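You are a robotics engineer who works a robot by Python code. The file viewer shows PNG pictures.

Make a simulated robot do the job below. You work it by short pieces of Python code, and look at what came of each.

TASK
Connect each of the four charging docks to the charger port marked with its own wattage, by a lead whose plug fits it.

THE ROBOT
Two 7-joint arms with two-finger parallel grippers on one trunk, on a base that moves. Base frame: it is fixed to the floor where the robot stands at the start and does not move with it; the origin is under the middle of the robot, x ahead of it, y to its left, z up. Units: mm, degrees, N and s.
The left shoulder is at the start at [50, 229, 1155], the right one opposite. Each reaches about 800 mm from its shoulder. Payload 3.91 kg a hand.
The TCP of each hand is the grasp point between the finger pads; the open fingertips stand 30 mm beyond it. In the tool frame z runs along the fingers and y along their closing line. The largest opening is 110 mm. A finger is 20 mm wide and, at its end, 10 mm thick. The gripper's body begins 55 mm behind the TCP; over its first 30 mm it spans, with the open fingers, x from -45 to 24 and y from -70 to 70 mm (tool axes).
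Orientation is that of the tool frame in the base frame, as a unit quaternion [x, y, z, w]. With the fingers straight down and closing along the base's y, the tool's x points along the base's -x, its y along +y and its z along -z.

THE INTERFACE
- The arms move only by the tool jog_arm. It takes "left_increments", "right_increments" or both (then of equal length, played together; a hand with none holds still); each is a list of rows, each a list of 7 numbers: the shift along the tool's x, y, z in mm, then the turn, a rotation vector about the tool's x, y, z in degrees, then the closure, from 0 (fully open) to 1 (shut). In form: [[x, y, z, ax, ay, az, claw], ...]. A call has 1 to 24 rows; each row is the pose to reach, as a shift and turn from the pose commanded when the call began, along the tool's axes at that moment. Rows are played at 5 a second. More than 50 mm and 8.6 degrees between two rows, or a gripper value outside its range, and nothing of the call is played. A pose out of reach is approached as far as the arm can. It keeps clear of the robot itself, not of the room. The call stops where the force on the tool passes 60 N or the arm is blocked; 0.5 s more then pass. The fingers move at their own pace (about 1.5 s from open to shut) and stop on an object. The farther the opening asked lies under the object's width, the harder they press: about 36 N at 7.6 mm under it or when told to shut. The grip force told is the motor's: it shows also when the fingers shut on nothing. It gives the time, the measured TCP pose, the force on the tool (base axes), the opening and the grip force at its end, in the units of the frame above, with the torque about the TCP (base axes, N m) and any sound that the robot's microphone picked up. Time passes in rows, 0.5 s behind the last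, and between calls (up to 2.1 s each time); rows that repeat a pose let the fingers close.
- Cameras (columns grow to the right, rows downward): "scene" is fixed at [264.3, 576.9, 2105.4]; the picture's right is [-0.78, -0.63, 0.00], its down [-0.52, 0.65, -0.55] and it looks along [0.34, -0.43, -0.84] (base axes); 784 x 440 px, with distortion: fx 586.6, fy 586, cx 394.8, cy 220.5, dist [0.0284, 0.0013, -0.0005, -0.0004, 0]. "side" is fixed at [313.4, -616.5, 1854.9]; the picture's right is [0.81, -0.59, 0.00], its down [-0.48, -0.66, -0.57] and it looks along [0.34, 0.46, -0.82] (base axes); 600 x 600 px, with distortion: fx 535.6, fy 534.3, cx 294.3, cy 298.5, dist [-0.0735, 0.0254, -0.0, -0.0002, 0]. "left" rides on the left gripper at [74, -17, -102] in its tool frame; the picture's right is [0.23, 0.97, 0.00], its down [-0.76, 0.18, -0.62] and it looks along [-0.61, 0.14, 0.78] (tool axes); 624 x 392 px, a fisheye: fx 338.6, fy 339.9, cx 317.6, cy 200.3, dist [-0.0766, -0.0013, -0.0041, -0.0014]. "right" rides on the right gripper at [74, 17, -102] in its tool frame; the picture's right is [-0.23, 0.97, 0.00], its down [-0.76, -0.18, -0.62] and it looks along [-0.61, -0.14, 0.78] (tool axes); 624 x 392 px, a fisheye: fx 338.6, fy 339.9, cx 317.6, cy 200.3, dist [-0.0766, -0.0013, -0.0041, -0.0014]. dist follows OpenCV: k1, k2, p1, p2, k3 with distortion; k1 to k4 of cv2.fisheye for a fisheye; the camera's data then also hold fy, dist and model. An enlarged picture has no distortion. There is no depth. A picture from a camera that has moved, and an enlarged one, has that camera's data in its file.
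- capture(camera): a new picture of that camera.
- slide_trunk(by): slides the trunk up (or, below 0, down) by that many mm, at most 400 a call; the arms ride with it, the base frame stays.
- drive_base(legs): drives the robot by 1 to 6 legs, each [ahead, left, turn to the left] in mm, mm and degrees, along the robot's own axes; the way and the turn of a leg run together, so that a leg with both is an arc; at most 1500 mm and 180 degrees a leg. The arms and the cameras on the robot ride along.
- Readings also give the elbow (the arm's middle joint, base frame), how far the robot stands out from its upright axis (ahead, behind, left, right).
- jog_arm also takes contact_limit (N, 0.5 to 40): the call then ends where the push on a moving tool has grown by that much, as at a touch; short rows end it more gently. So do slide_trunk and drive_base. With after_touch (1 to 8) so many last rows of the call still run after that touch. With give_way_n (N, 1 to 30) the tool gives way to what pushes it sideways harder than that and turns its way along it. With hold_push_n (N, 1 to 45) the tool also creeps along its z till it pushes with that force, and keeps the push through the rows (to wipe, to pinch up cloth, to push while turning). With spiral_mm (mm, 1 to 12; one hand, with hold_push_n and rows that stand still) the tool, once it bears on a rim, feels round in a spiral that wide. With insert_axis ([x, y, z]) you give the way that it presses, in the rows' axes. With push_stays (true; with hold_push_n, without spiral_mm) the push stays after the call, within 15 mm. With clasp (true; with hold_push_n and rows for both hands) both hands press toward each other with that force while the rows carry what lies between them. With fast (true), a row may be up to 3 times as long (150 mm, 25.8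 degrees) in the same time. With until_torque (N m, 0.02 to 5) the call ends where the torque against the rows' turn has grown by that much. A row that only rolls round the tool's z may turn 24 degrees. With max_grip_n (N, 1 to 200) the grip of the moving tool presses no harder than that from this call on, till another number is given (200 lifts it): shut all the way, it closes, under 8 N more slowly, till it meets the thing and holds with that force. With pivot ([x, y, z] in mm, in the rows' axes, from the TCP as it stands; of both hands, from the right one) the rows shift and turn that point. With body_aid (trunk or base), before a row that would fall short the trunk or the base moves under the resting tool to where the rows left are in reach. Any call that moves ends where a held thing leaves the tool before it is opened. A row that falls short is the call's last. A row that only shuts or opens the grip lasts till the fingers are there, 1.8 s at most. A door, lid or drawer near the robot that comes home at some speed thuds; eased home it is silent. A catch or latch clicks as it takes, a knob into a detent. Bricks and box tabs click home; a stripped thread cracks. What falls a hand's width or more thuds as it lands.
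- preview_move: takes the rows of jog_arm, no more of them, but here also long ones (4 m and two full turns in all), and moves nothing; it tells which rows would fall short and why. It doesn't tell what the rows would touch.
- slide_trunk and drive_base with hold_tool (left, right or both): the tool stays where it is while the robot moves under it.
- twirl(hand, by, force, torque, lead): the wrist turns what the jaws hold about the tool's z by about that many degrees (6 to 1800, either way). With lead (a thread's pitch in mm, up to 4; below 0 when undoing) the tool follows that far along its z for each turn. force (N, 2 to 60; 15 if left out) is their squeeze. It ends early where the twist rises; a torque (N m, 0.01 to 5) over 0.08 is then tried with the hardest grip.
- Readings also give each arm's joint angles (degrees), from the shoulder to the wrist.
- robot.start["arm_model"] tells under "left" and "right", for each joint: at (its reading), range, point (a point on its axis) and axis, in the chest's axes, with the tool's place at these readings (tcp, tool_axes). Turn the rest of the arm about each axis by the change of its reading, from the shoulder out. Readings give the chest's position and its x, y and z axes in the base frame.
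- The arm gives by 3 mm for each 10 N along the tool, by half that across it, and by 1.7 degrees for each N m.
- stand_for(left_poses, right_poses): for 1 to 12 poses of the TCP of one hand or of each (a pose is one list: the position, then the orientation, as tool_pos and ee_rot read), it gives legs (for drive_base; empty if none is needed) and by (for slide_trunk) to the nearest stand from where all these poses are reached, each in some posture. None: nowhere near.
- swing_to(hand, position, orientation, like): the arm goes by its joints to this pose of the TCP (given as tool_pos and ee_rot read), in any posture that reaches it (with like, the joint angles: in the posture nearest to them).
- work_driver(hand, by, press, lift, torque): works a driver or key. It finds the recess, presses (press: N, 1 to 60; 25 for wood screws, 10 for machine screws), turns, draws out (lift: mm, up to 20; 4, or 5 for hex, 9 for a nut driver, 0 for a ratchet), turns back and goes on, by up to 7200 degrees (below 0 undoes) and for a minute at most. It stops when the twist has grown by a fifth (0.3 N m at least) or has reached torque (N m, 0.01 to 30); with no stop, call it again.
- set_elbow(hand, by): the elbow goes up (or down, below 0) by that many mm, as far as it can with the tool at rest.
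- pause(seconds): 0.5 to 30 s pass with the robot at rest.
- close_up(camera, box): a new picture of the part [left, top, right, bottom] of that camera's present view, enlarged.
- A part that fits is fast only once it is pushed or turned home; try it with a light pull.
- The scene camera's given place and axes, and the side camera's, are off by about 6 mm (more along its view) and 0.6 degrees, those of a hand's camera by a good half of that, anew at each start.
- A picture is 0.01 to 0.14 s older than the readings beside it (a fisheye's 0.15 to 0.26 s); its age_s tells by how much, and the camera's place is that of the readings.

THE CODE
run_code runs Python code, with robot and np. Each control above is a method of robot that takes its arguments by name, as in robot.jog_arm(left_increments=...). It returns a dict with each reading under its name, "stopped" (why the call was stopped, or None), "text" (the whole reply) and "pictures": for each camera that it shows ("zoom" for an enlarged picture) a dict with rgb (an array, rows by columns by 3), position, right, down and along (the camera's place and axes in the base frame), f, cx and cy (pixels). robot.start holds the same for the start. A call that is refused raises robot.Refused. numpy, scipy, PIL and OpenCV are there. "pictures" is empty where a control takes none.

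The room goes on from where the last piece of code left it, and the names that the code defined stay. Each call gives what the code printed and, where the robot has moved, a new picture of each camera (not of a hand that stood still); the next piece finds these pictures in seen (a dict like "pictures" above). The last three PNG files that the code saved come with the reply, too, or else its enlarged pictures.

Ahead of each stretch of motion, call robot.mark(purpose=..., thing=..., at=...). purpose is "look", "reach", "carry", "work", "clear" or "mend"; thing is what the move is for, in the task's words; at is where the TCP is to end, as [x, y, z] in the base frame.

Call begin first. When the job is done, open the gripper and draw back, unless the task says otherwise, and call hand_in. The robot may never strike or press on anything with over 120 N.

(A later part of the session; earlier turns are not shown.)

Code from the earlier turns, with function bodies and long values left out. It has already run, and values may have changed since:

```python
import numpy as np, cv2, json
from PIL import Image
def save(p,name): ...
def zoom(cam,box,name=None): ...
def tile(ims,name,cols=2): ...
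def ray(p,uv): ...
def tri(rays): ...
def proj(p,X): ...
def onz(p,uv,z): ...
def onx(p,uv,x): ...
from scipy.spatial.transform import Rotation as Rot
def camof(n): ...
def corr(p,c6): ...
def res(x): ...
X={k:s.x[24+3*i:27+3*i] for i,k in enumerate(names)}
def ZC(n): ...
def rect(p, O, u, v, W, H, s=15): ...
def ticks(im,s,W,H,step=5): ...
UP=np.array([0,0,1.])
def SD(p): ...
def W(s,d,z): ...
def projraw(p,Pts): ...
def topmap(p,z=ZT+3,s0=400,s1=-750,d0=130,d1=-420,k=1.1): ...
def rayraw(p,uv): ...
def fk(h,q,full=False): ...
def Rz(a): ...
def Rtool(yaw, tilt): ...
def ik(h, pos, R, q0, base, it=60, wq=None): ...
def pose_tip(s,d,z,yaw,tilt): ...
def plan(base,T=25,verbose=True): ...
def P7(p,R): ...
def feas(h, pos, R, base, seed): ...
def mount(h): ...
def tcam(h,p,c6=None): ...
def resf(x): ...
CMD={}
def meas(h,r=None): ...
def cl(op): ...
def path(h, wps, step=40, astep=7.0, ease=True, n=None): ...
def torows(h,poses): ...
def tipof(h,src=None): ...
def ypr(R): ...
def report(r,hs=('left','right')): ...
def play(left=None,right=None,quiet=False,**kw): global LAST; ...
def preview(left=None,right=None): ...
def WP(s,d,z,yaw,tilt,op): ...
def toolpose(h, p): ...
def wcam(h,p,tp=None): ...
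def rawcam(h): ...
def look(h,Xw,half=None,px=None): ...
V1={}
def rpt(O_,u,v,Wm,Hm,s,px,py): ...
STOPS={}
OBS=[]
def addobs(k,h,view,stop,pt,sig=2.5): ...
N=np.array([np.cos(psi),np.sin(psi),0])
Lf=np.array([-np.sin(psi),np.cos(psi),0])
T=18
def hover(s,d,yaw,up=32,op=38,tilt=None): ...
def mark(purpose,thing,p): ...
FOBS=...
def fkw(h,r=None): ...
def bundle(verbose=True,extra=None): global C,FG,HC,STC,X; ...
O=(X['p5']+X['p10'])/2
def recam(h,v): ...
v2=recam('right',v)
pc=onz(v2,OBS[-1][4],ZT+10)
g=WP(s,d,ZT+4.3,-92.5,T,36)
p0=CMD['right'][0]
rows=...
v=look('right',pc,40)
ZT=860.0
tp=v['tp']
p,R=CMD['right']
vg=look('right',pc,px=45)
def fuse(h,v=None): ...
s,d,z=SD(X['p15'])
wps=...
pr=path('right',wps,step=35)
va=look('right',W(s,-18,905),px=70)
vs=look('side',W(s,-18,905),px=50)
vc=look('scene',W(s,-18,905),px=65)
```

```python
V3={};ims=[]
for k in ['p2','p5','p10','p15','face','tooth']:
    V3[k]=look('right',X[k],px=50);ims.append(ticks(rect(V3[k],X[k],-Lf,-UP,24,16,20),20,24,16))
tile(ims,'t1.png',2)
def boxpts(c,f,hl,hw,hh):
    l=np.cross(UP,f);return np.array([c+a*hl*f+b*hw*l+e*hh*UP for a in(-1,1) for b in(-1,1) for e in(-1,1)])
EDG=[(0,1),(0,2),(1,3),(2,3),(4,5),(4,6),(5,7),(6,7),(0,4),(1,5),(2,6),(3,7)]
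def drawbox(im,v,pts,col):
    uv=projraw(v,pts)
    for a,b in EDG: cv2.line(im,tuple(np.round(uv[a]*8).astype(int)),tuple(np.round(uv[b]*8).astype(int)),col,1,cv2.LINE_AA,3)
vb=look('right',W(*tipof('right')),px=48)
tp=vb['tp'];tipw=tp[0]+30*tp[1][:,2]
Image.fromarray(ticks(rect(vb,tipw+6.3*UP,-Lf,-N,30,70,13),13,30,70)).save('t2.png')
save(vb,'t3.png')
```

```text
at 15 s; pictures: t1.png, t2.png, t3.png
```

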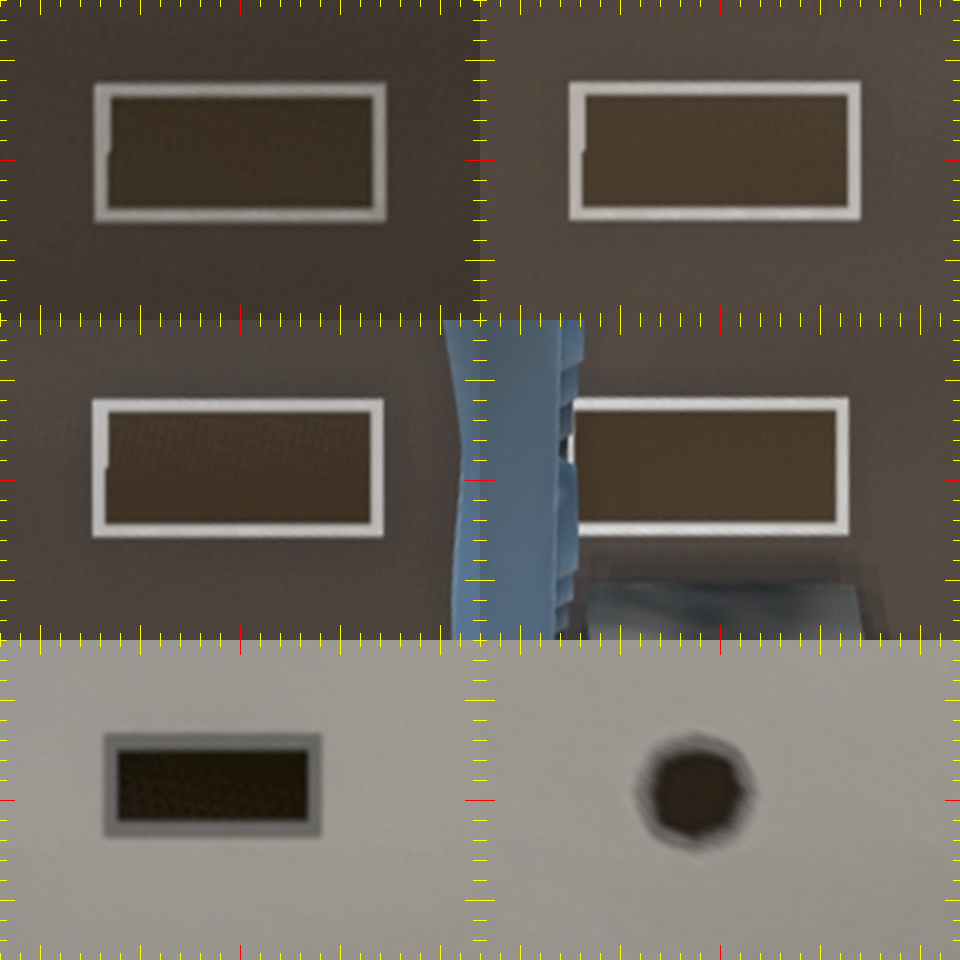

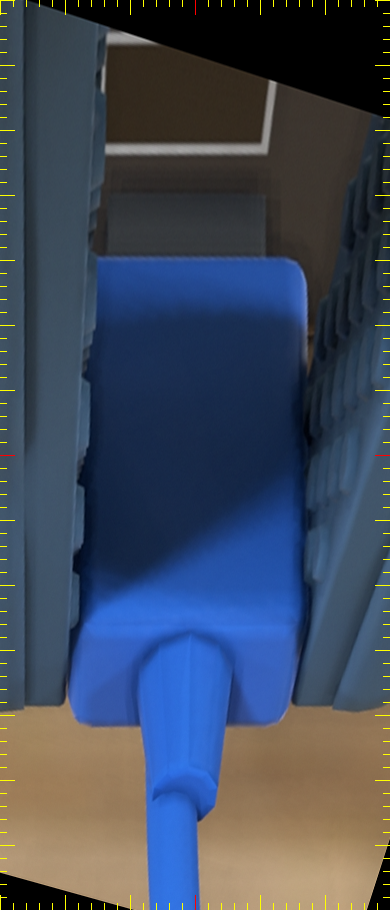

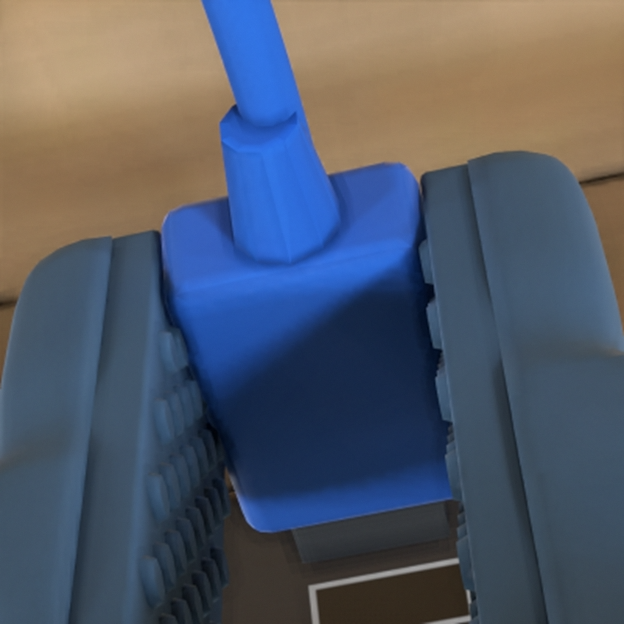

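```python
CMD['right']=fuse('right',vb);t0=tipof('right',CMD['right']);print(t0,ypr(CMD['right'][1]),ypr(fkw('right')[1]))
s=t0[0];z=t0[2]+0.4
rows=[WP(s,d,z,0.1,T,0) for d in (-30,-26,-24,-22,-20,-18,-16.5,-15,-13.5,-12)]
mark('work','blue lead, USB plug into the 15 W port',WP(s,-14.5,z,0,T,0)[0])
r=play(right=rows,contact_limit=8)
vb2=look('right',W(*tipof('right'))+8*N,px=55);save(vb2,'t1.png');print(tipof('right',vb2['tp']),tipof('right',fkw('right')))
```

```text
[-62.68 -34.77 903.84] [ 0.32 18.04  0.35] [ 0.33 17.93  0.4 ]
!! deviation/stop
t 16.3 stopped stopped in row 6 (right hand): the force on the tool changed by as much as was asked; the commanded pose now lies on the row's line, as far along as the tool got
  right tip [-61.29 -24.09 906.75] cmd [-61.29 -24.09 906.75] ypr [-0.08 17.86 -0.17] F(s,d,z) [ 0.58 -1.65 -0.7 ] op 16.8 grip 36.7 q [89.3, 15.1, -97.4, 66.6, -102.3, 72.1, -125.3]
   right joints allow a turn about the tool's z of: [320.0, -40.0] | robot x, y, heading: [304.6, -40.8, 5.8] | chest position: [304.3, -39.7, 1158.0] | stopped in row 6 (right hand): the force on the tool changed by as much as was asked; the commanded pose now lies on the row's line, as far along as the tool got
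[-61.23 -24.   906.01] [-61.23 -24.09 905.66]
at 16 s; pictures: scene, right, side, t1.png
```

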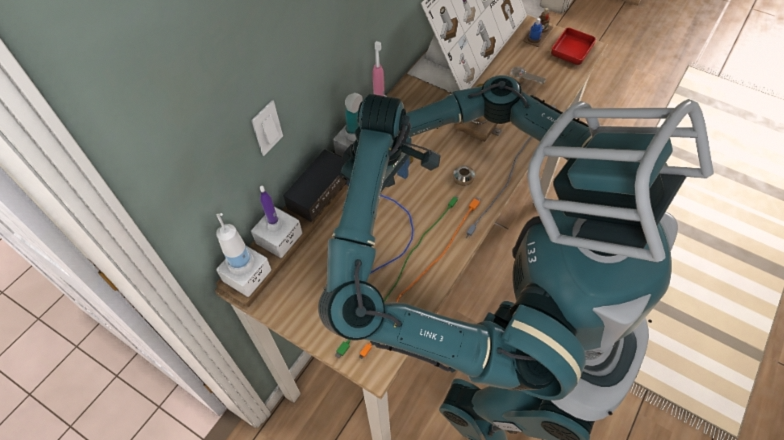

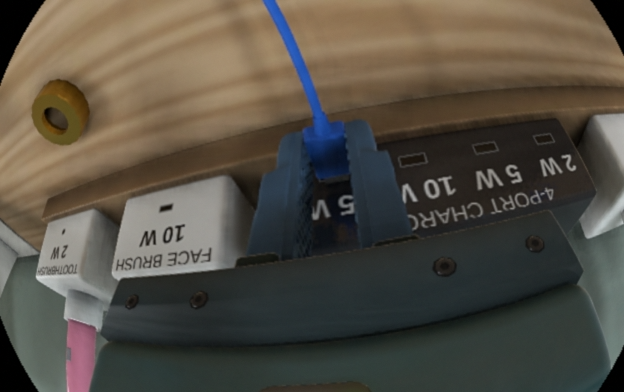

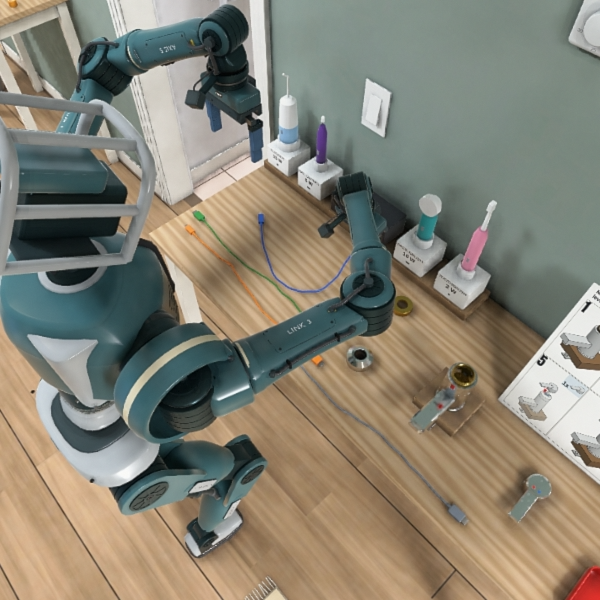

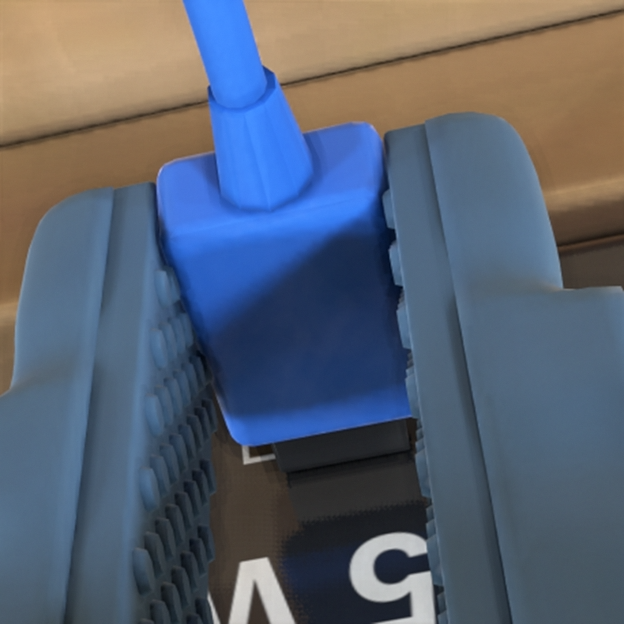

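```python
ims=[ticks(rect(vb2,X['p15'],-Lf,-UP,30,20,20),20,30,20)]
for k in ['p10','p2','face']:
    vv=look('right',X[k],px=50);ims.append(ticks(rect(vv,X[k],-Lf,-UP,30,20,20),20,30,20))
tile(ims,'t1.png',2)
```

```text
at 16 s; pictures: t1.png
```

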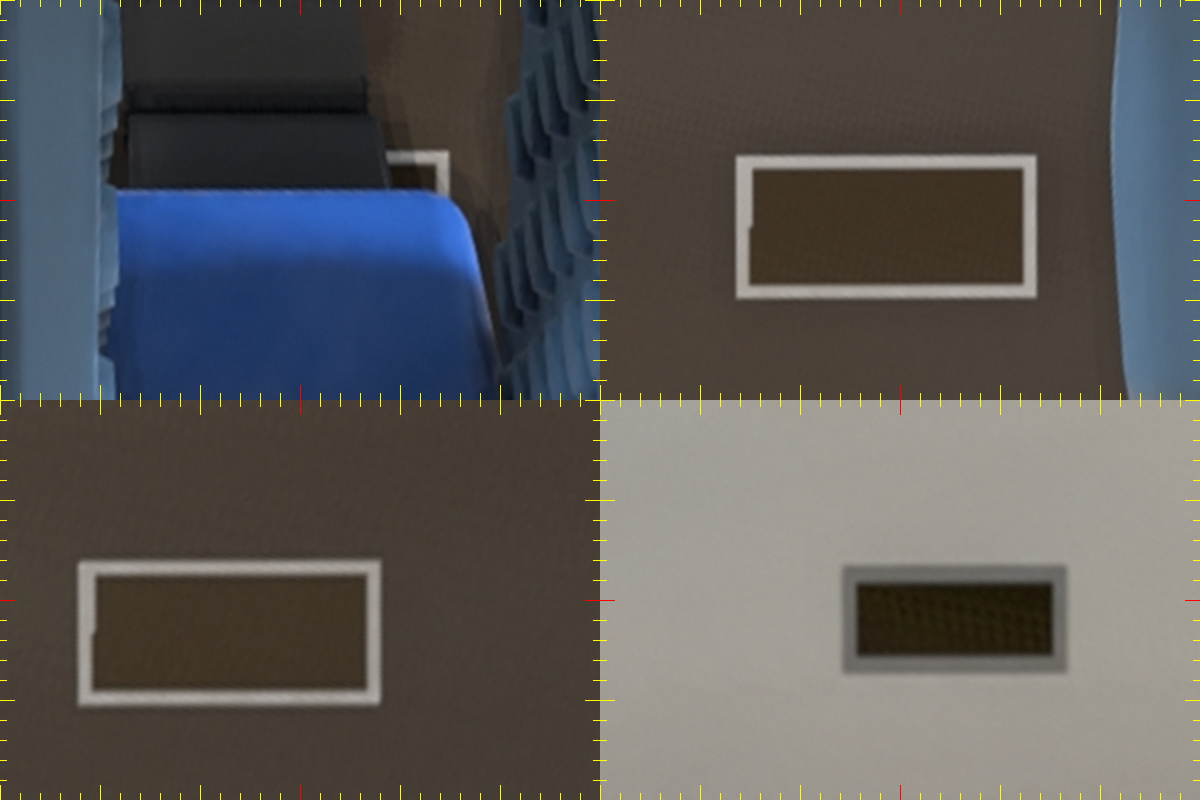

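```python
print(va['age_s'],V3['p2']['age_s'],vv['age_s'])
r=robot.capture(camera='left');print(r['text'][:300]);print({k:v for k,v in r['pictures']['left'].items() if k!='rgb'})
print(meas('left'),fkw('left'),STOPS['left',1])
ims=[];V4={}
for k in ['flosser','nail','tooth']:
    V4[k]=look('left',X[k],50);ims.append(ticks(rect(V4[k],X[k],-Lf,-UP,30,24,15),15,30,24));ims.append(ticks(rect(recam('left',V1['left',k]),X[k],-Lf,-UP,30,24,15),15,30,24))
tile(ims,'t1.png',2)
ims=[]
for k in ['greenA','orangeS']:
    V4[k]=look('left',X[k],45);ims.append(ticks(rect(V4[k],X[k],Lf,N,56,26,12),12,56,26));ims.append(ticks(rect(recam('left',V1['left',k]),X[k],Lf,N,56,26,12),12,56,26))
tile(ims,'t2.png',2)
tile([ticks(rect(q,X['p15'],-Lf,-UP,30,20,20),20,30,20) for q in (va,V3['p15'])],'t3.png')
```

```text
0.235 0.235 0.242
taken
{'position': array([ 625.1,   77.4, 1338.2]), 'right': array([-0.33,  0.94, -0.  ]), 'down': array([0.74, 0.26, 0.62]), 'along': array([ 0.59,  0.21, -0.78]), 'f': 338.6, 'cx': 317.6, 'cy': 200.3, 'fy': 339.9, 'dist': array([-0.08, -0.  , -0.  , -0.  ]), 'model': 'fisheye', 'age_s': 0.168}
(array([ 695.6,  102.1, 1236.2]), array([[-0.99, -0.11,  0.  ],
       [-0.11,  0.99,  0.  ],
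       [-0.  ,  0.  , -1.  ]])) (array([ 695.67,  103.1 , 1236.69]), array([[-0.99, -0.11,  0.  ],
       [-0.11,  0.99,  0.  ],
       [-0.  , -0.  , -1.  ]])) (array([ 696.18,  102.09, 1235.96]), array([[-0.99, -0.11,  0.  ],
       [-0.11,  0.99, -0.  ],
       [-0.  , -0.  , -1.  ]]))
at 16 s; pictures: t1.png, t2.png, t3.png
```

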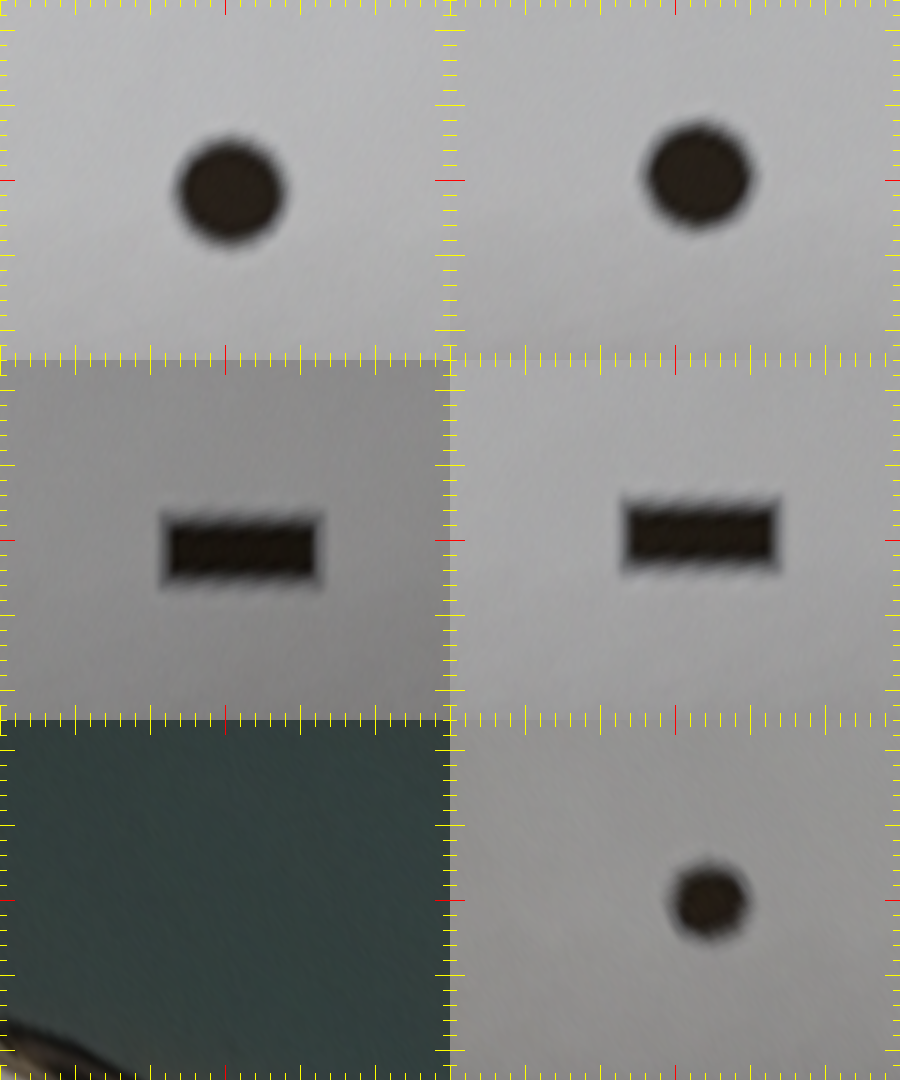

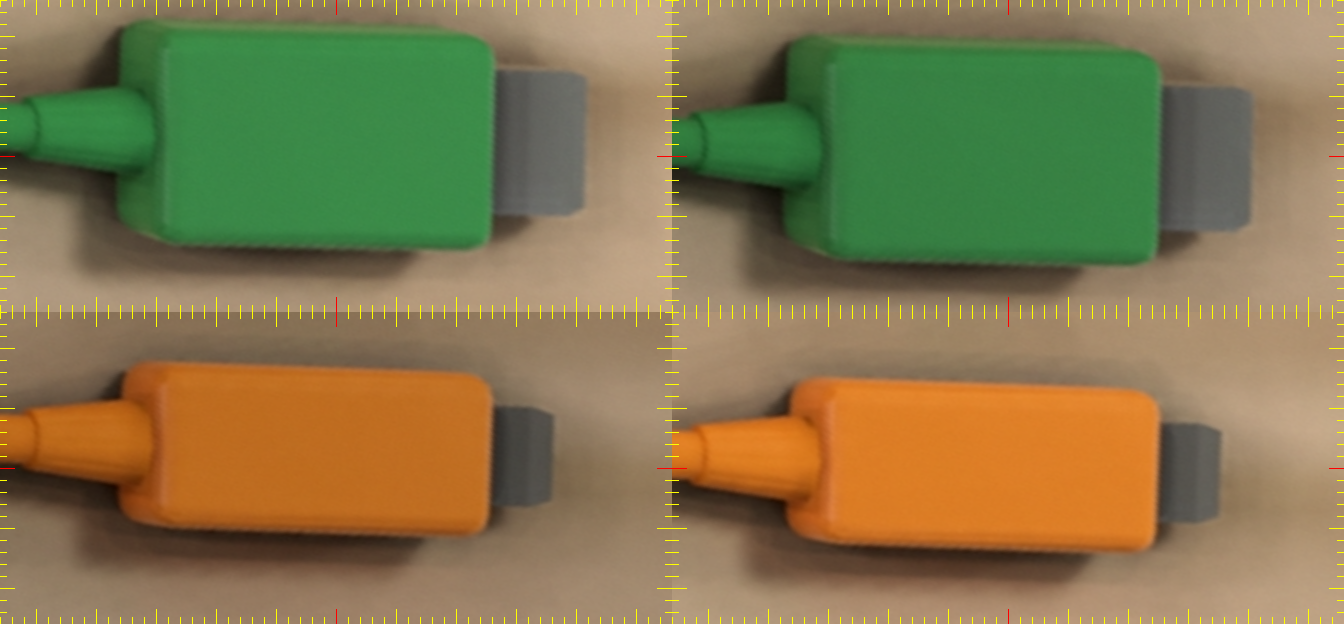

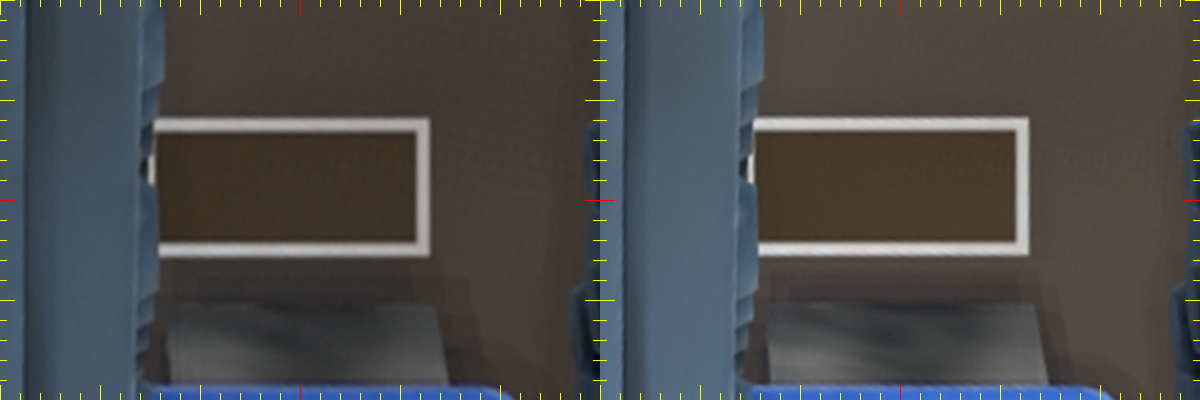

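```python
OBS=[o for o in OBS if o[3]!=('right',2)];del STOPS['right',2];FOBS=FOBS[:8]
FOBS+=[('right',v,(1,-1),18.2,np.array([160,258.])),('right',v,(-1,-1),18.2,np.array([197,370.])),('right',v,(1,1),18.2,np.array([441,196.]))]
addobs('blueA','right',v,3,rpt(W(*tipof('right',v['tp'])[:2],870),Lf,N,56,36,15,407,252),2)
for k,pp in {'p15':(299,222),'p10':(286,226),'p2':(229.5,232.5),'face':(355,219.5)}.items():
    addobs(k,'right',vb2 if k=='p15' else look('right',X[k],px=50),4,rpt(X[k],-Lf,-UP,30,20,20,*pp),1.5)
for k,pp in {'flosser':(231,191),'nail':(242,191)}.items(): addobs(k,'left',V4[k],4,rpt(X[k],-Lf,-UP,30,24,15,*pp),2)
for k,pp in {'greenA':(326,140),'orangeS':(324,140)}.items(): addobs(k,'left',V4[k],4,rpt(X[k],Lf,N,56,26,12,*pp),3)
FPRI=(np.array([10,56,30]),np.array([.4,1.5,.5]))
def extra(Xx):
    ks=['p2','p5','p10','p15']
    r=[(Xx['blueA'][2]-870)/0.8]+[(np.linalg.norm(Xx[a]-Xx[b])-42)/0.15 for a,b in zip(ks,ks[1:])]
    u=Xx['flosser']-Xx['tooth'];u/=np.linalg.norm(u);n=np.cross(u,UP)
    dd=np.array([Xx[k]@n for k in ks+['flosser','nail','face','tooth']]);return r+list((dd-dd.mean())/0.2)
bundle(extra=extra)
```

```text
cost 21.533706243874857 n 273 psi 6.351949444581697
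{'scene': array([-5.  , -1.45,  4.31, -0.11, -0.86,  0.58]), 'side': array([-1.66, -3.06,  2.43,  0.12, -0.24, -0.11]), 'left': array([-3.05, -0.35,  1.51,  0.01,  0.46, -0.04]), 'right': array([-4.26,  1.  ,  0.5 , -0.25, -0.13, -0.06])} [ 9.69 55.91 29.73]
{('left', 0): array([ 0.24, -0.11,  0.11,  0.03, -0.04, -0.02]), ('right', 0): array([ 0.33, -0.27,  0.07, -0.02, -0.03, -0.06]), ('left', 1): array([-0.7 ,  0.42,  0.28,  0.03,  0.05,  0.04]), ('right', 1): array([-0.13, -0.05,  0.09, -0.01,  0.  ,  0.05]), ('right', 3): array([-0.05,  0.01, -0.  ,  0.  ,  0.  , -0.  ]), ('right', 4): array([ 0.1 , -0.38,  0.2 ,  0.01, -0.  , -0.01]), ('left', 4): array([-0.02,  0.2 , -0.06,  0.02,  0.01,  0.  ])}
blueA [-331.73 -177.99  869.24] [0.68 0.83 0.67]
blueS [ 138.53 -153.03  869.12] [0.86 0.69 0.75]
ch_bot_fl [ 84.21   2.5  888.4 ] [1.46 1.17 1.89]
ch_top_bl [ 84.24  77.89 944.96] [1.39 1.2  1.23]
ch_top_br [-86.53  79.01 944.96] [1.34 1.15 1.23]
ch_top_fl [ 83.36  -0.5  944.96] [1.29 1.13 1.23]
ch_top_fr [-87.3    2.92 944.99] [1.26 1.1  1.23]
corner [ 347.14 -372.33  859.07] [2.04 2.64 3.58]
face [-165.77    0.63  903.79] [0.83 0.8  0.86]
flosser [283.32   0.41 903.86] [1.02 0.87 0.87]
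greenA [ 304.72 -246.31  869.13] [0.93 0.82 0.76]
greenS [-166.46 -258.58  869.11] [0.76 0.7  0.76]
greyA [-587.12 -338.59  869.16] [1.2  1.33 0.77]
greyS [-116.27 -338.76  869.1 ] [0.93 0.82 0.76]
nail [163.48   0.45 903.82] [0.9  0.72 0.88]
orangeA [-188.79 -308.29  869.09] [0.74 0.71 0.76]
orangeS [ 282.05 -290.91  869.1 ] [0.91 0.79 0.76]
p10 [-22.07   0.56 903.8 ] [0.79 0.6  0.85]
p15 [-64.03   0.6  903.86] [0.79 0.6  0.85]
p2 [ 61.91   0.5  903.81] [0.81 0.61 0.86]
p5 [ 19.92   0.54 903.83] [0.81 0.6  0.88]
tooth [-285.21    0.72  903.83] [0.92 0.98 0.87]
at 16 s; pictures: 083_zoom.png, 084_zoom.png, 085_zoom.png
```

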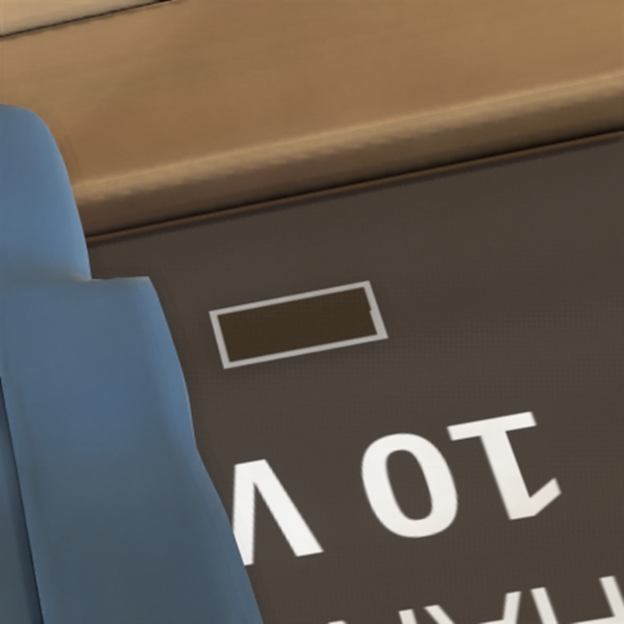

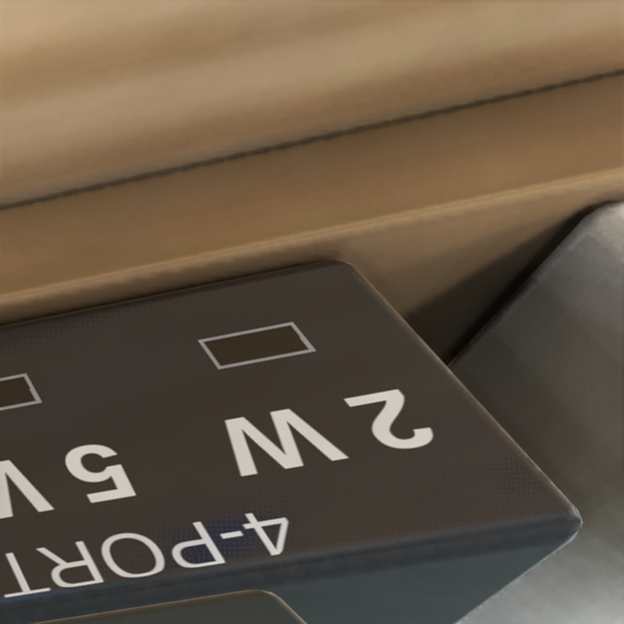

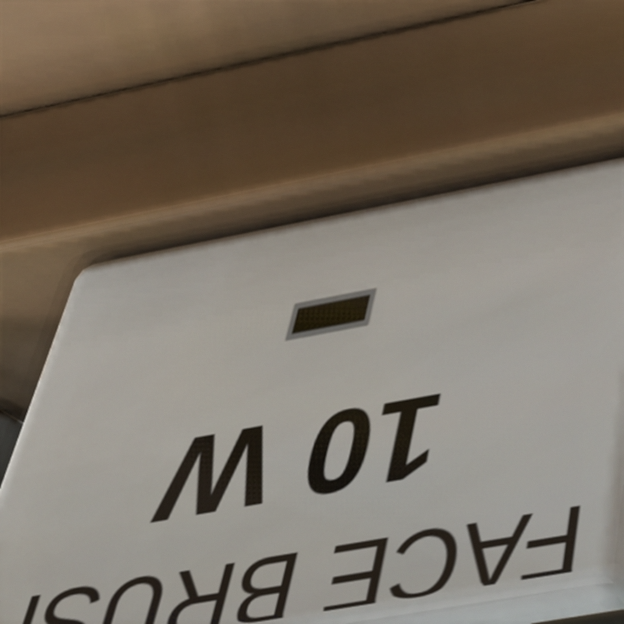

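```python
CMD['right']=fuse('right',vb2)
p,R=CMD['right'];dv=-2.5*Lf-3.0*UP
mark('mend','blue lead, USB plug into the 15 W port',p+dv)
r=play(right=[(p-2*N+dv*0.2,R,1.),(p-2*N+dv*.8,R,1.),(p-1.2*N+dv,R,1.),(p-1*N+dv,R,1.)])
vb3=look('right',W(*tipof('right'))+8*N,px=55);print(tipof('right',vb3['tp']),tipof('right',fkw('right')))
ims=[ticks(rect(vb3,X['p15'],-Lf,-UP,30,20,20),20,30,20)]
for k in ['p10','p2','face']:
    vv=look('right',X[k],px=50);ims.append(ticks(rect(vv,X[k],-Lf,-UP,30,20,20),20,30,20))
tile(ims,'t1.png',2)
```

```text
t 17.2 stopped None
  right tip [-64.1  -23.54 903.36] cmd [-63.75 -25.06 903.14] ypr [-0.06 17.98 -0.06] F(s,d,z) [-0.06 -0.41 -0.7 ] op 16.8 grip 36.1 q [89.1, 15.7, -97.5, 67.2, -102.6, 71.8, -125.1]
   right joints allow a turn about the tool's z of: [320.0, -40.0] | robot x, y, heading: [304.5, -40.8, 5.8] | chest position: [304.5, -39.7, 1158.0]
[-64.3  -23.81 902.83] [-64.53 -24.47 903.15]
at 17 s; pictures: scene, right, side, t1.png
```

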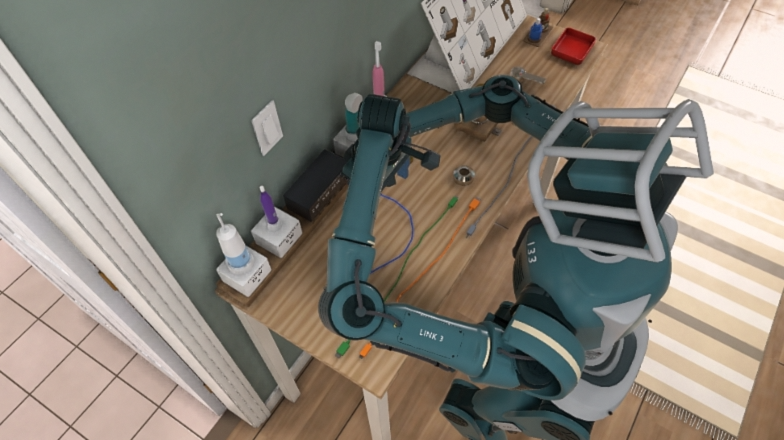

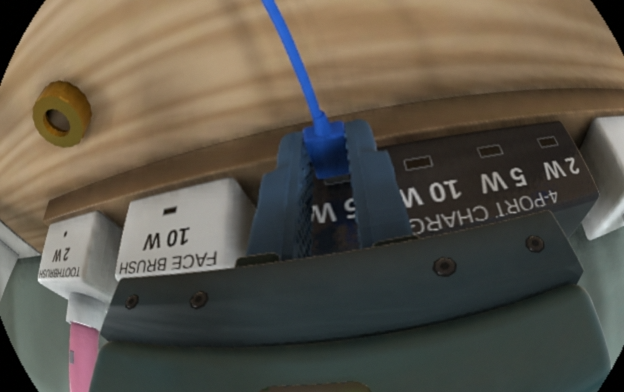

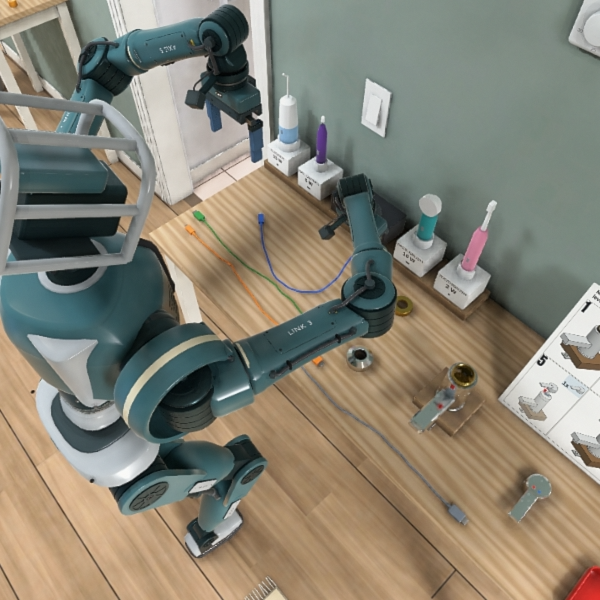

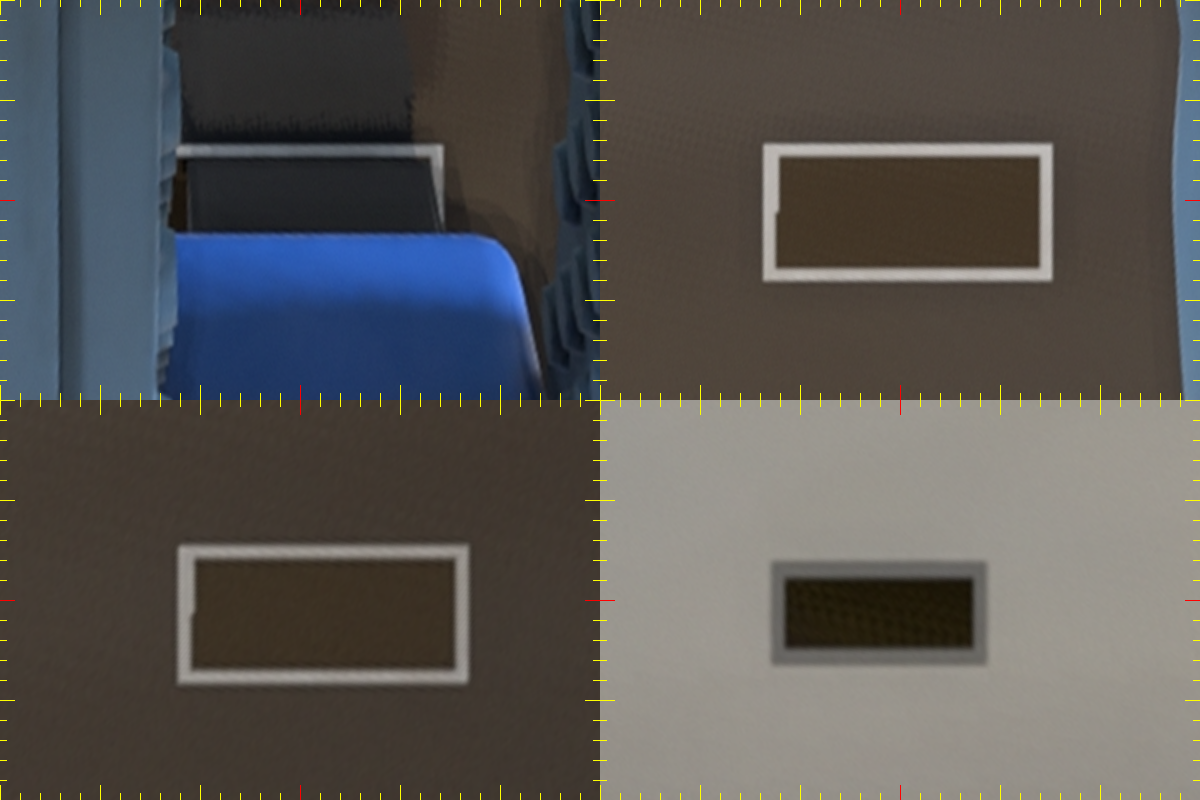

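```python
p,R=CMD['right'];dv=0.5*Lf-0.9*UP
mark('work','blue lead, USB plug into the 15 W port',p+dv+10*N)
r=play(right=[(p+dv+k*N,R,1.) for k in (0,1,2.5,4,5.5,7,8.5,10,11.5,13)],contact_limit=8)
vb4=look('right',W(*tipof('right'))+8*N,px=55);print(tipof('right',vb4['tp']),tipof('right',fkw('right')));save(vb4,'t1.png')
```

```text
!! deviation/stop
t 19.4 stopped stopped in row 8 (right hand): the force on the tool changed by as much as was asked; the commanded pose now lies on the row's line, as far along as the tool got
  right tip [-63.61 -18.48 901.83] cmd [-63.61 -18.48 901.83] ypr [-0.16 17.74  0.08] F(s,d,z) [-0.86  0.51 -0.3 ] op 16.8 grip 35.1 q [88.7, 14.7, -97.3, 64.9, -102.1, 71.6, -126.5]
   right joints allow a turn about the tool's z of: [320.0, -40.0] | robot x, y, heading: [304.6, -40.8, 5.8] | chest position: [304.5, -39.7, 1158.0] | stopped in row 8 (right hand): the force on the tool changed by as much as was asked; the commanded pose now lies on the row's line, as far along as the tool got
[-63.57 -18.82 901.73] [-63.14 -19.77 900.87]
at 19 s; pictures: scene, right, side, t1.png
```

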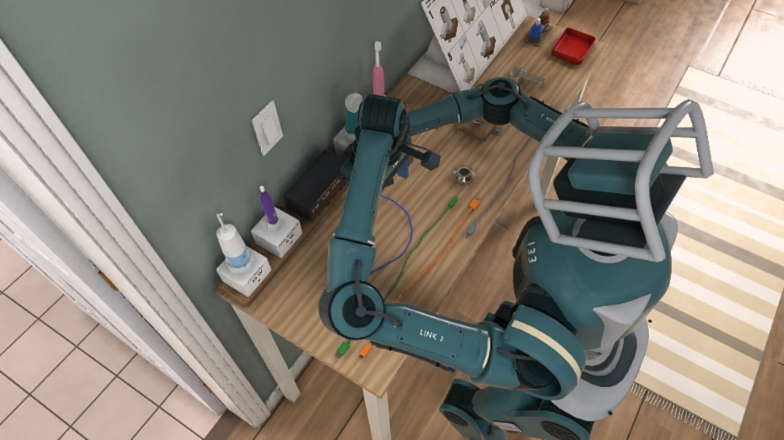

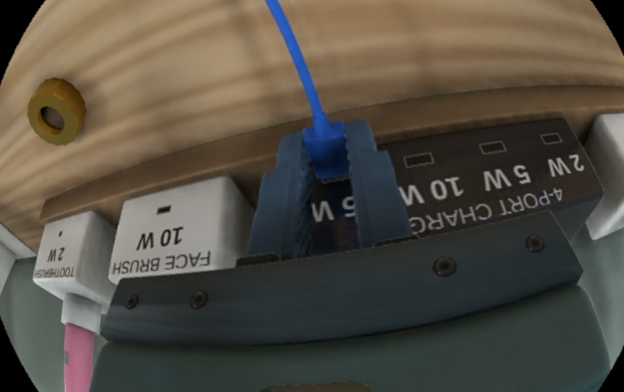

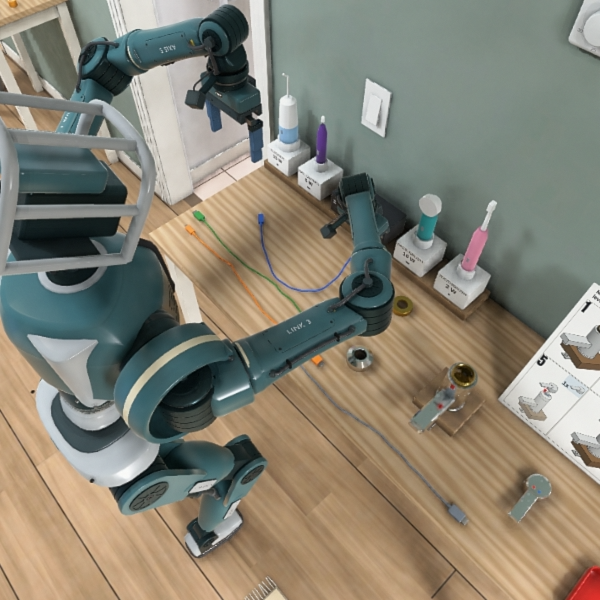

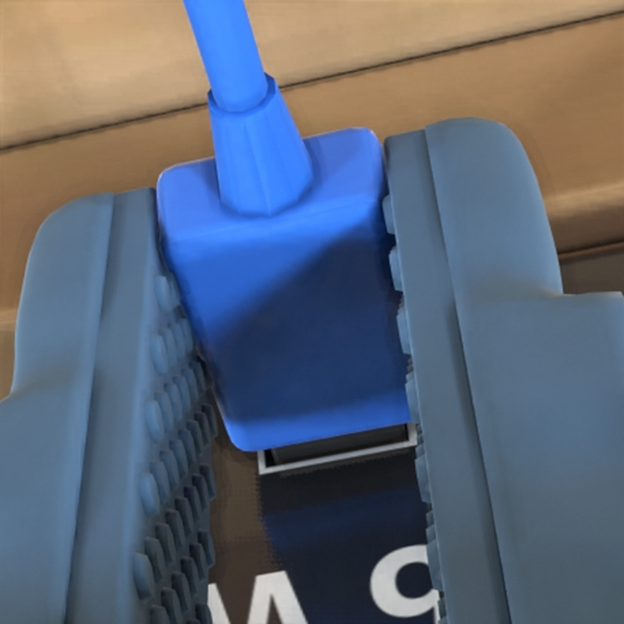

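```python
CMD['right']=fuse('right',vb4)
p,R=CMD['right']
r=play(right=[(p+k*N,R,1.) for k in (1.5,3,4.5,6,7,8,9,10,11,12,13)],contact_limit=22)
vb5=look('right',W(*tipof('right'))+8*N,px=55);print(tipof('right',vb5['tp']),tipof('right',fkw('right')));save(vb5,'t1.png')
```

```text
!! deviation/stop
t 21.7 stopped None
  right tip [-62.96 -14.71 901.12] cmd [-62.96 -14.71 901.12] ypr [ 0.   17.04 -0.37] F(s,d,z) [ -2.71 -19.11   2.3 ] op 16.8 grip 36.0 q [88.5, 13.1, -97.1, 61.4, -101.1, 72.0, -129.0]
   right joints allow a turn about the tool's z of: [310.0, -40.0] | robot x, y, heading: [304.4, -40.9, 5.8] | chest position: [302.8, -40.4, 1158.3] | heard: snap
[-63.19 -14.96 901.65] [-62.99 -15.1  901.72]
at 22 s; pictures: scene, right, side, t1.png
```

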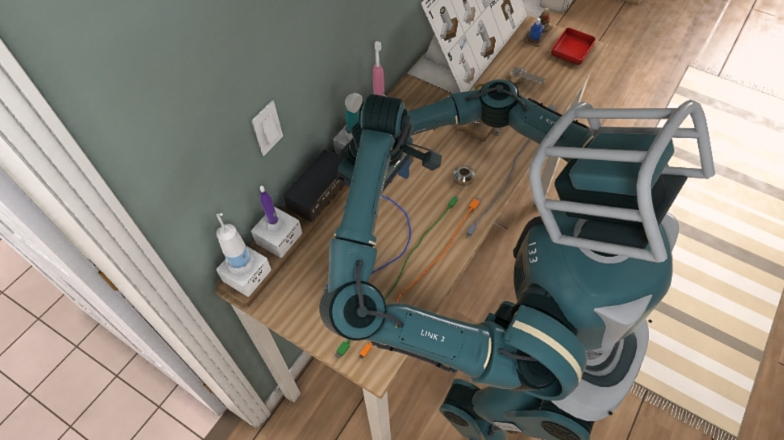

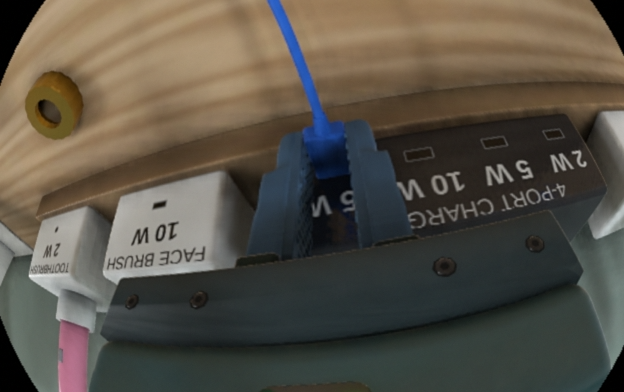

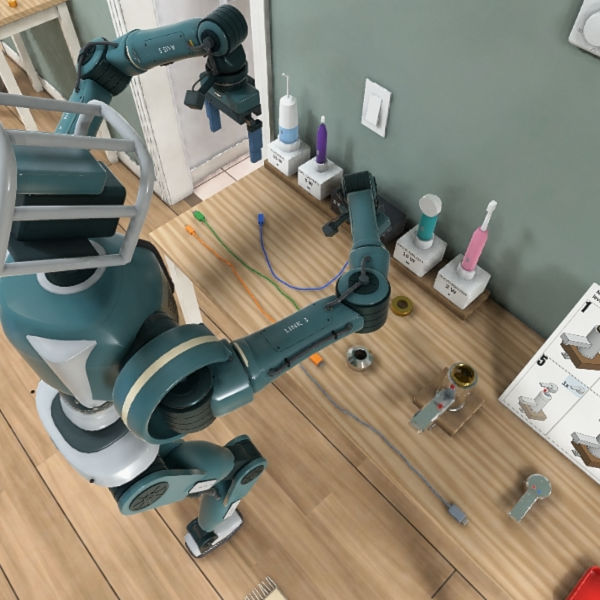

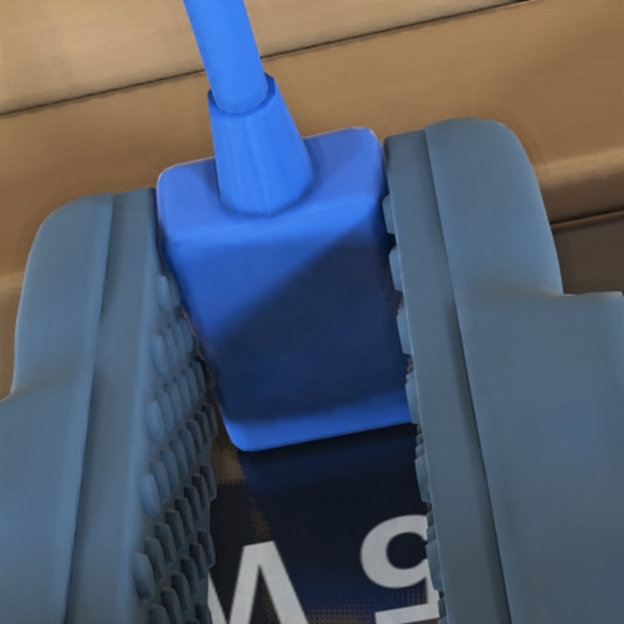

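```python
CMD['right']=(p+13*N,R)
mark('work','blue lead, USB plug: light pull',p+2.5*N)
r=play(right=[(p+k*N,R,1.) for k in (8,4,2.5,2.5,2.5)])
vb6=look('right',W(*tipof('right'))+8*N,px=55);print(tipof('right',vb6['tp']),tipof('right',fkw('right')));save(vb6,'t1.png')
```

```text
t 22.8 stopped None
  right tip [-64.43 -15.96 900.92] cmd [-63.44 -16.52 901.47] ypr [-0.06 18.32 -0.08] F(s,d,z) [ 0.75  4.11 -0.7 ] op 16.8 grip 36.3 q [88.7, 14.4, -97.4, 64.2, -102.6, 71.1, -126.8]
   right joints allow a turn about the tool's z of: [320.0, -40.0] | robot x, y, heading: [304.6, -40.8, 5.8] | chest position: [304.9, -39.8, 1158.0]
[-63.46 -15.59 900.63] [-63.69 -14.99 901.14]
at 23 s; pictures: scene, side, t1.png
```

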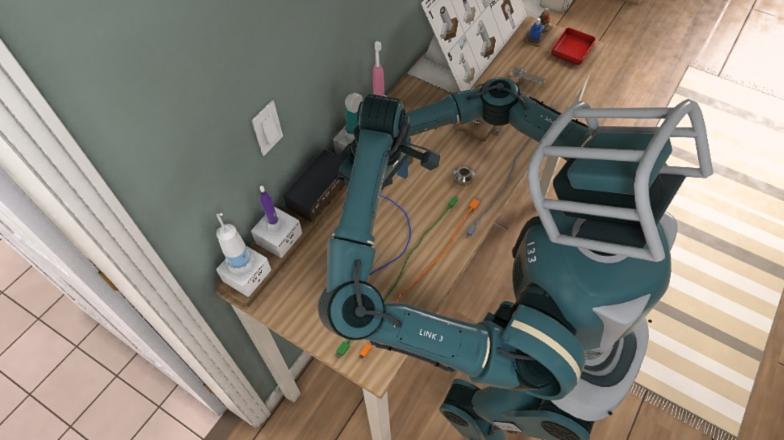

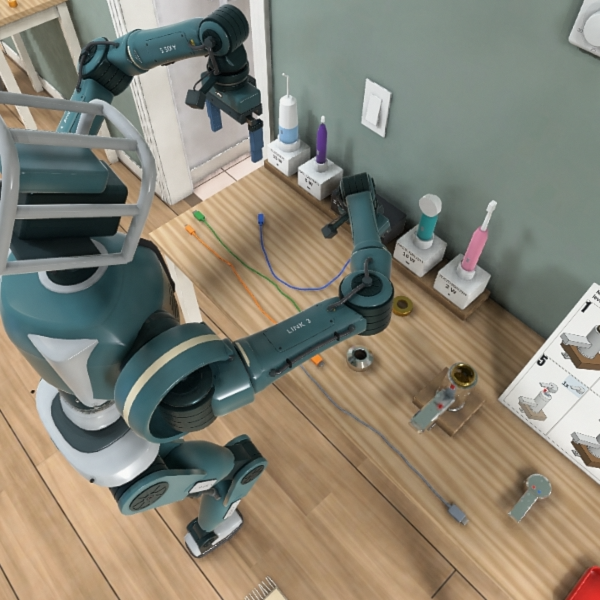

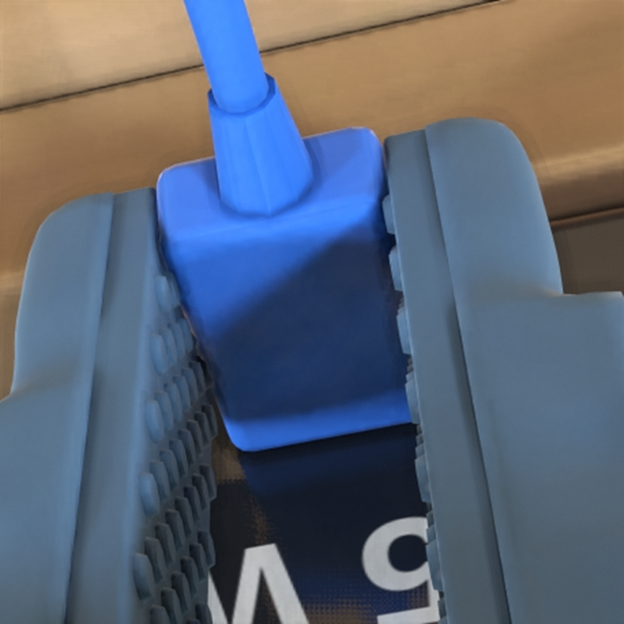

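```python
def inhand(h,v,tilt=None,dz=6.3,Wm=30,Hm=60,s=12):
    tilt=T if tilt is None else tilt
    q=tcam(h,v);t=np.radians(tilt);f=np.array([-np.cos(t),0,np.sin(t)]);up=np.array([-np.sin(t),0,-np.cos(t)]);l=np.array([0,1.,0])
    return ticks(rect(q,np.array([0,0,30.])+dz*up,-l,-f,Wm,Hm,s),s,Wm,Hm)
tile([inhand('right',q) for q in (v,vg,vb,vb6)],'t1.png',4)
V5={};ims=[]
for k in ['p10','p5','p2','face','tooth','nail']:
    try:
        V5[k]=look('right',X[k],px=50);ims.append(ticks(rect(V5[k],X[k],-Lf,-UP,24,16,20),20,24,16))
    except Exception as e: print(k,e)
tile(ims,'t2.png',2)
vbs=look('side',W(190,-150,865),px=50);save(vbs,'t3.png')
```

```text
at 23 s; pictures: t1.png, t2.png, t3.png
```

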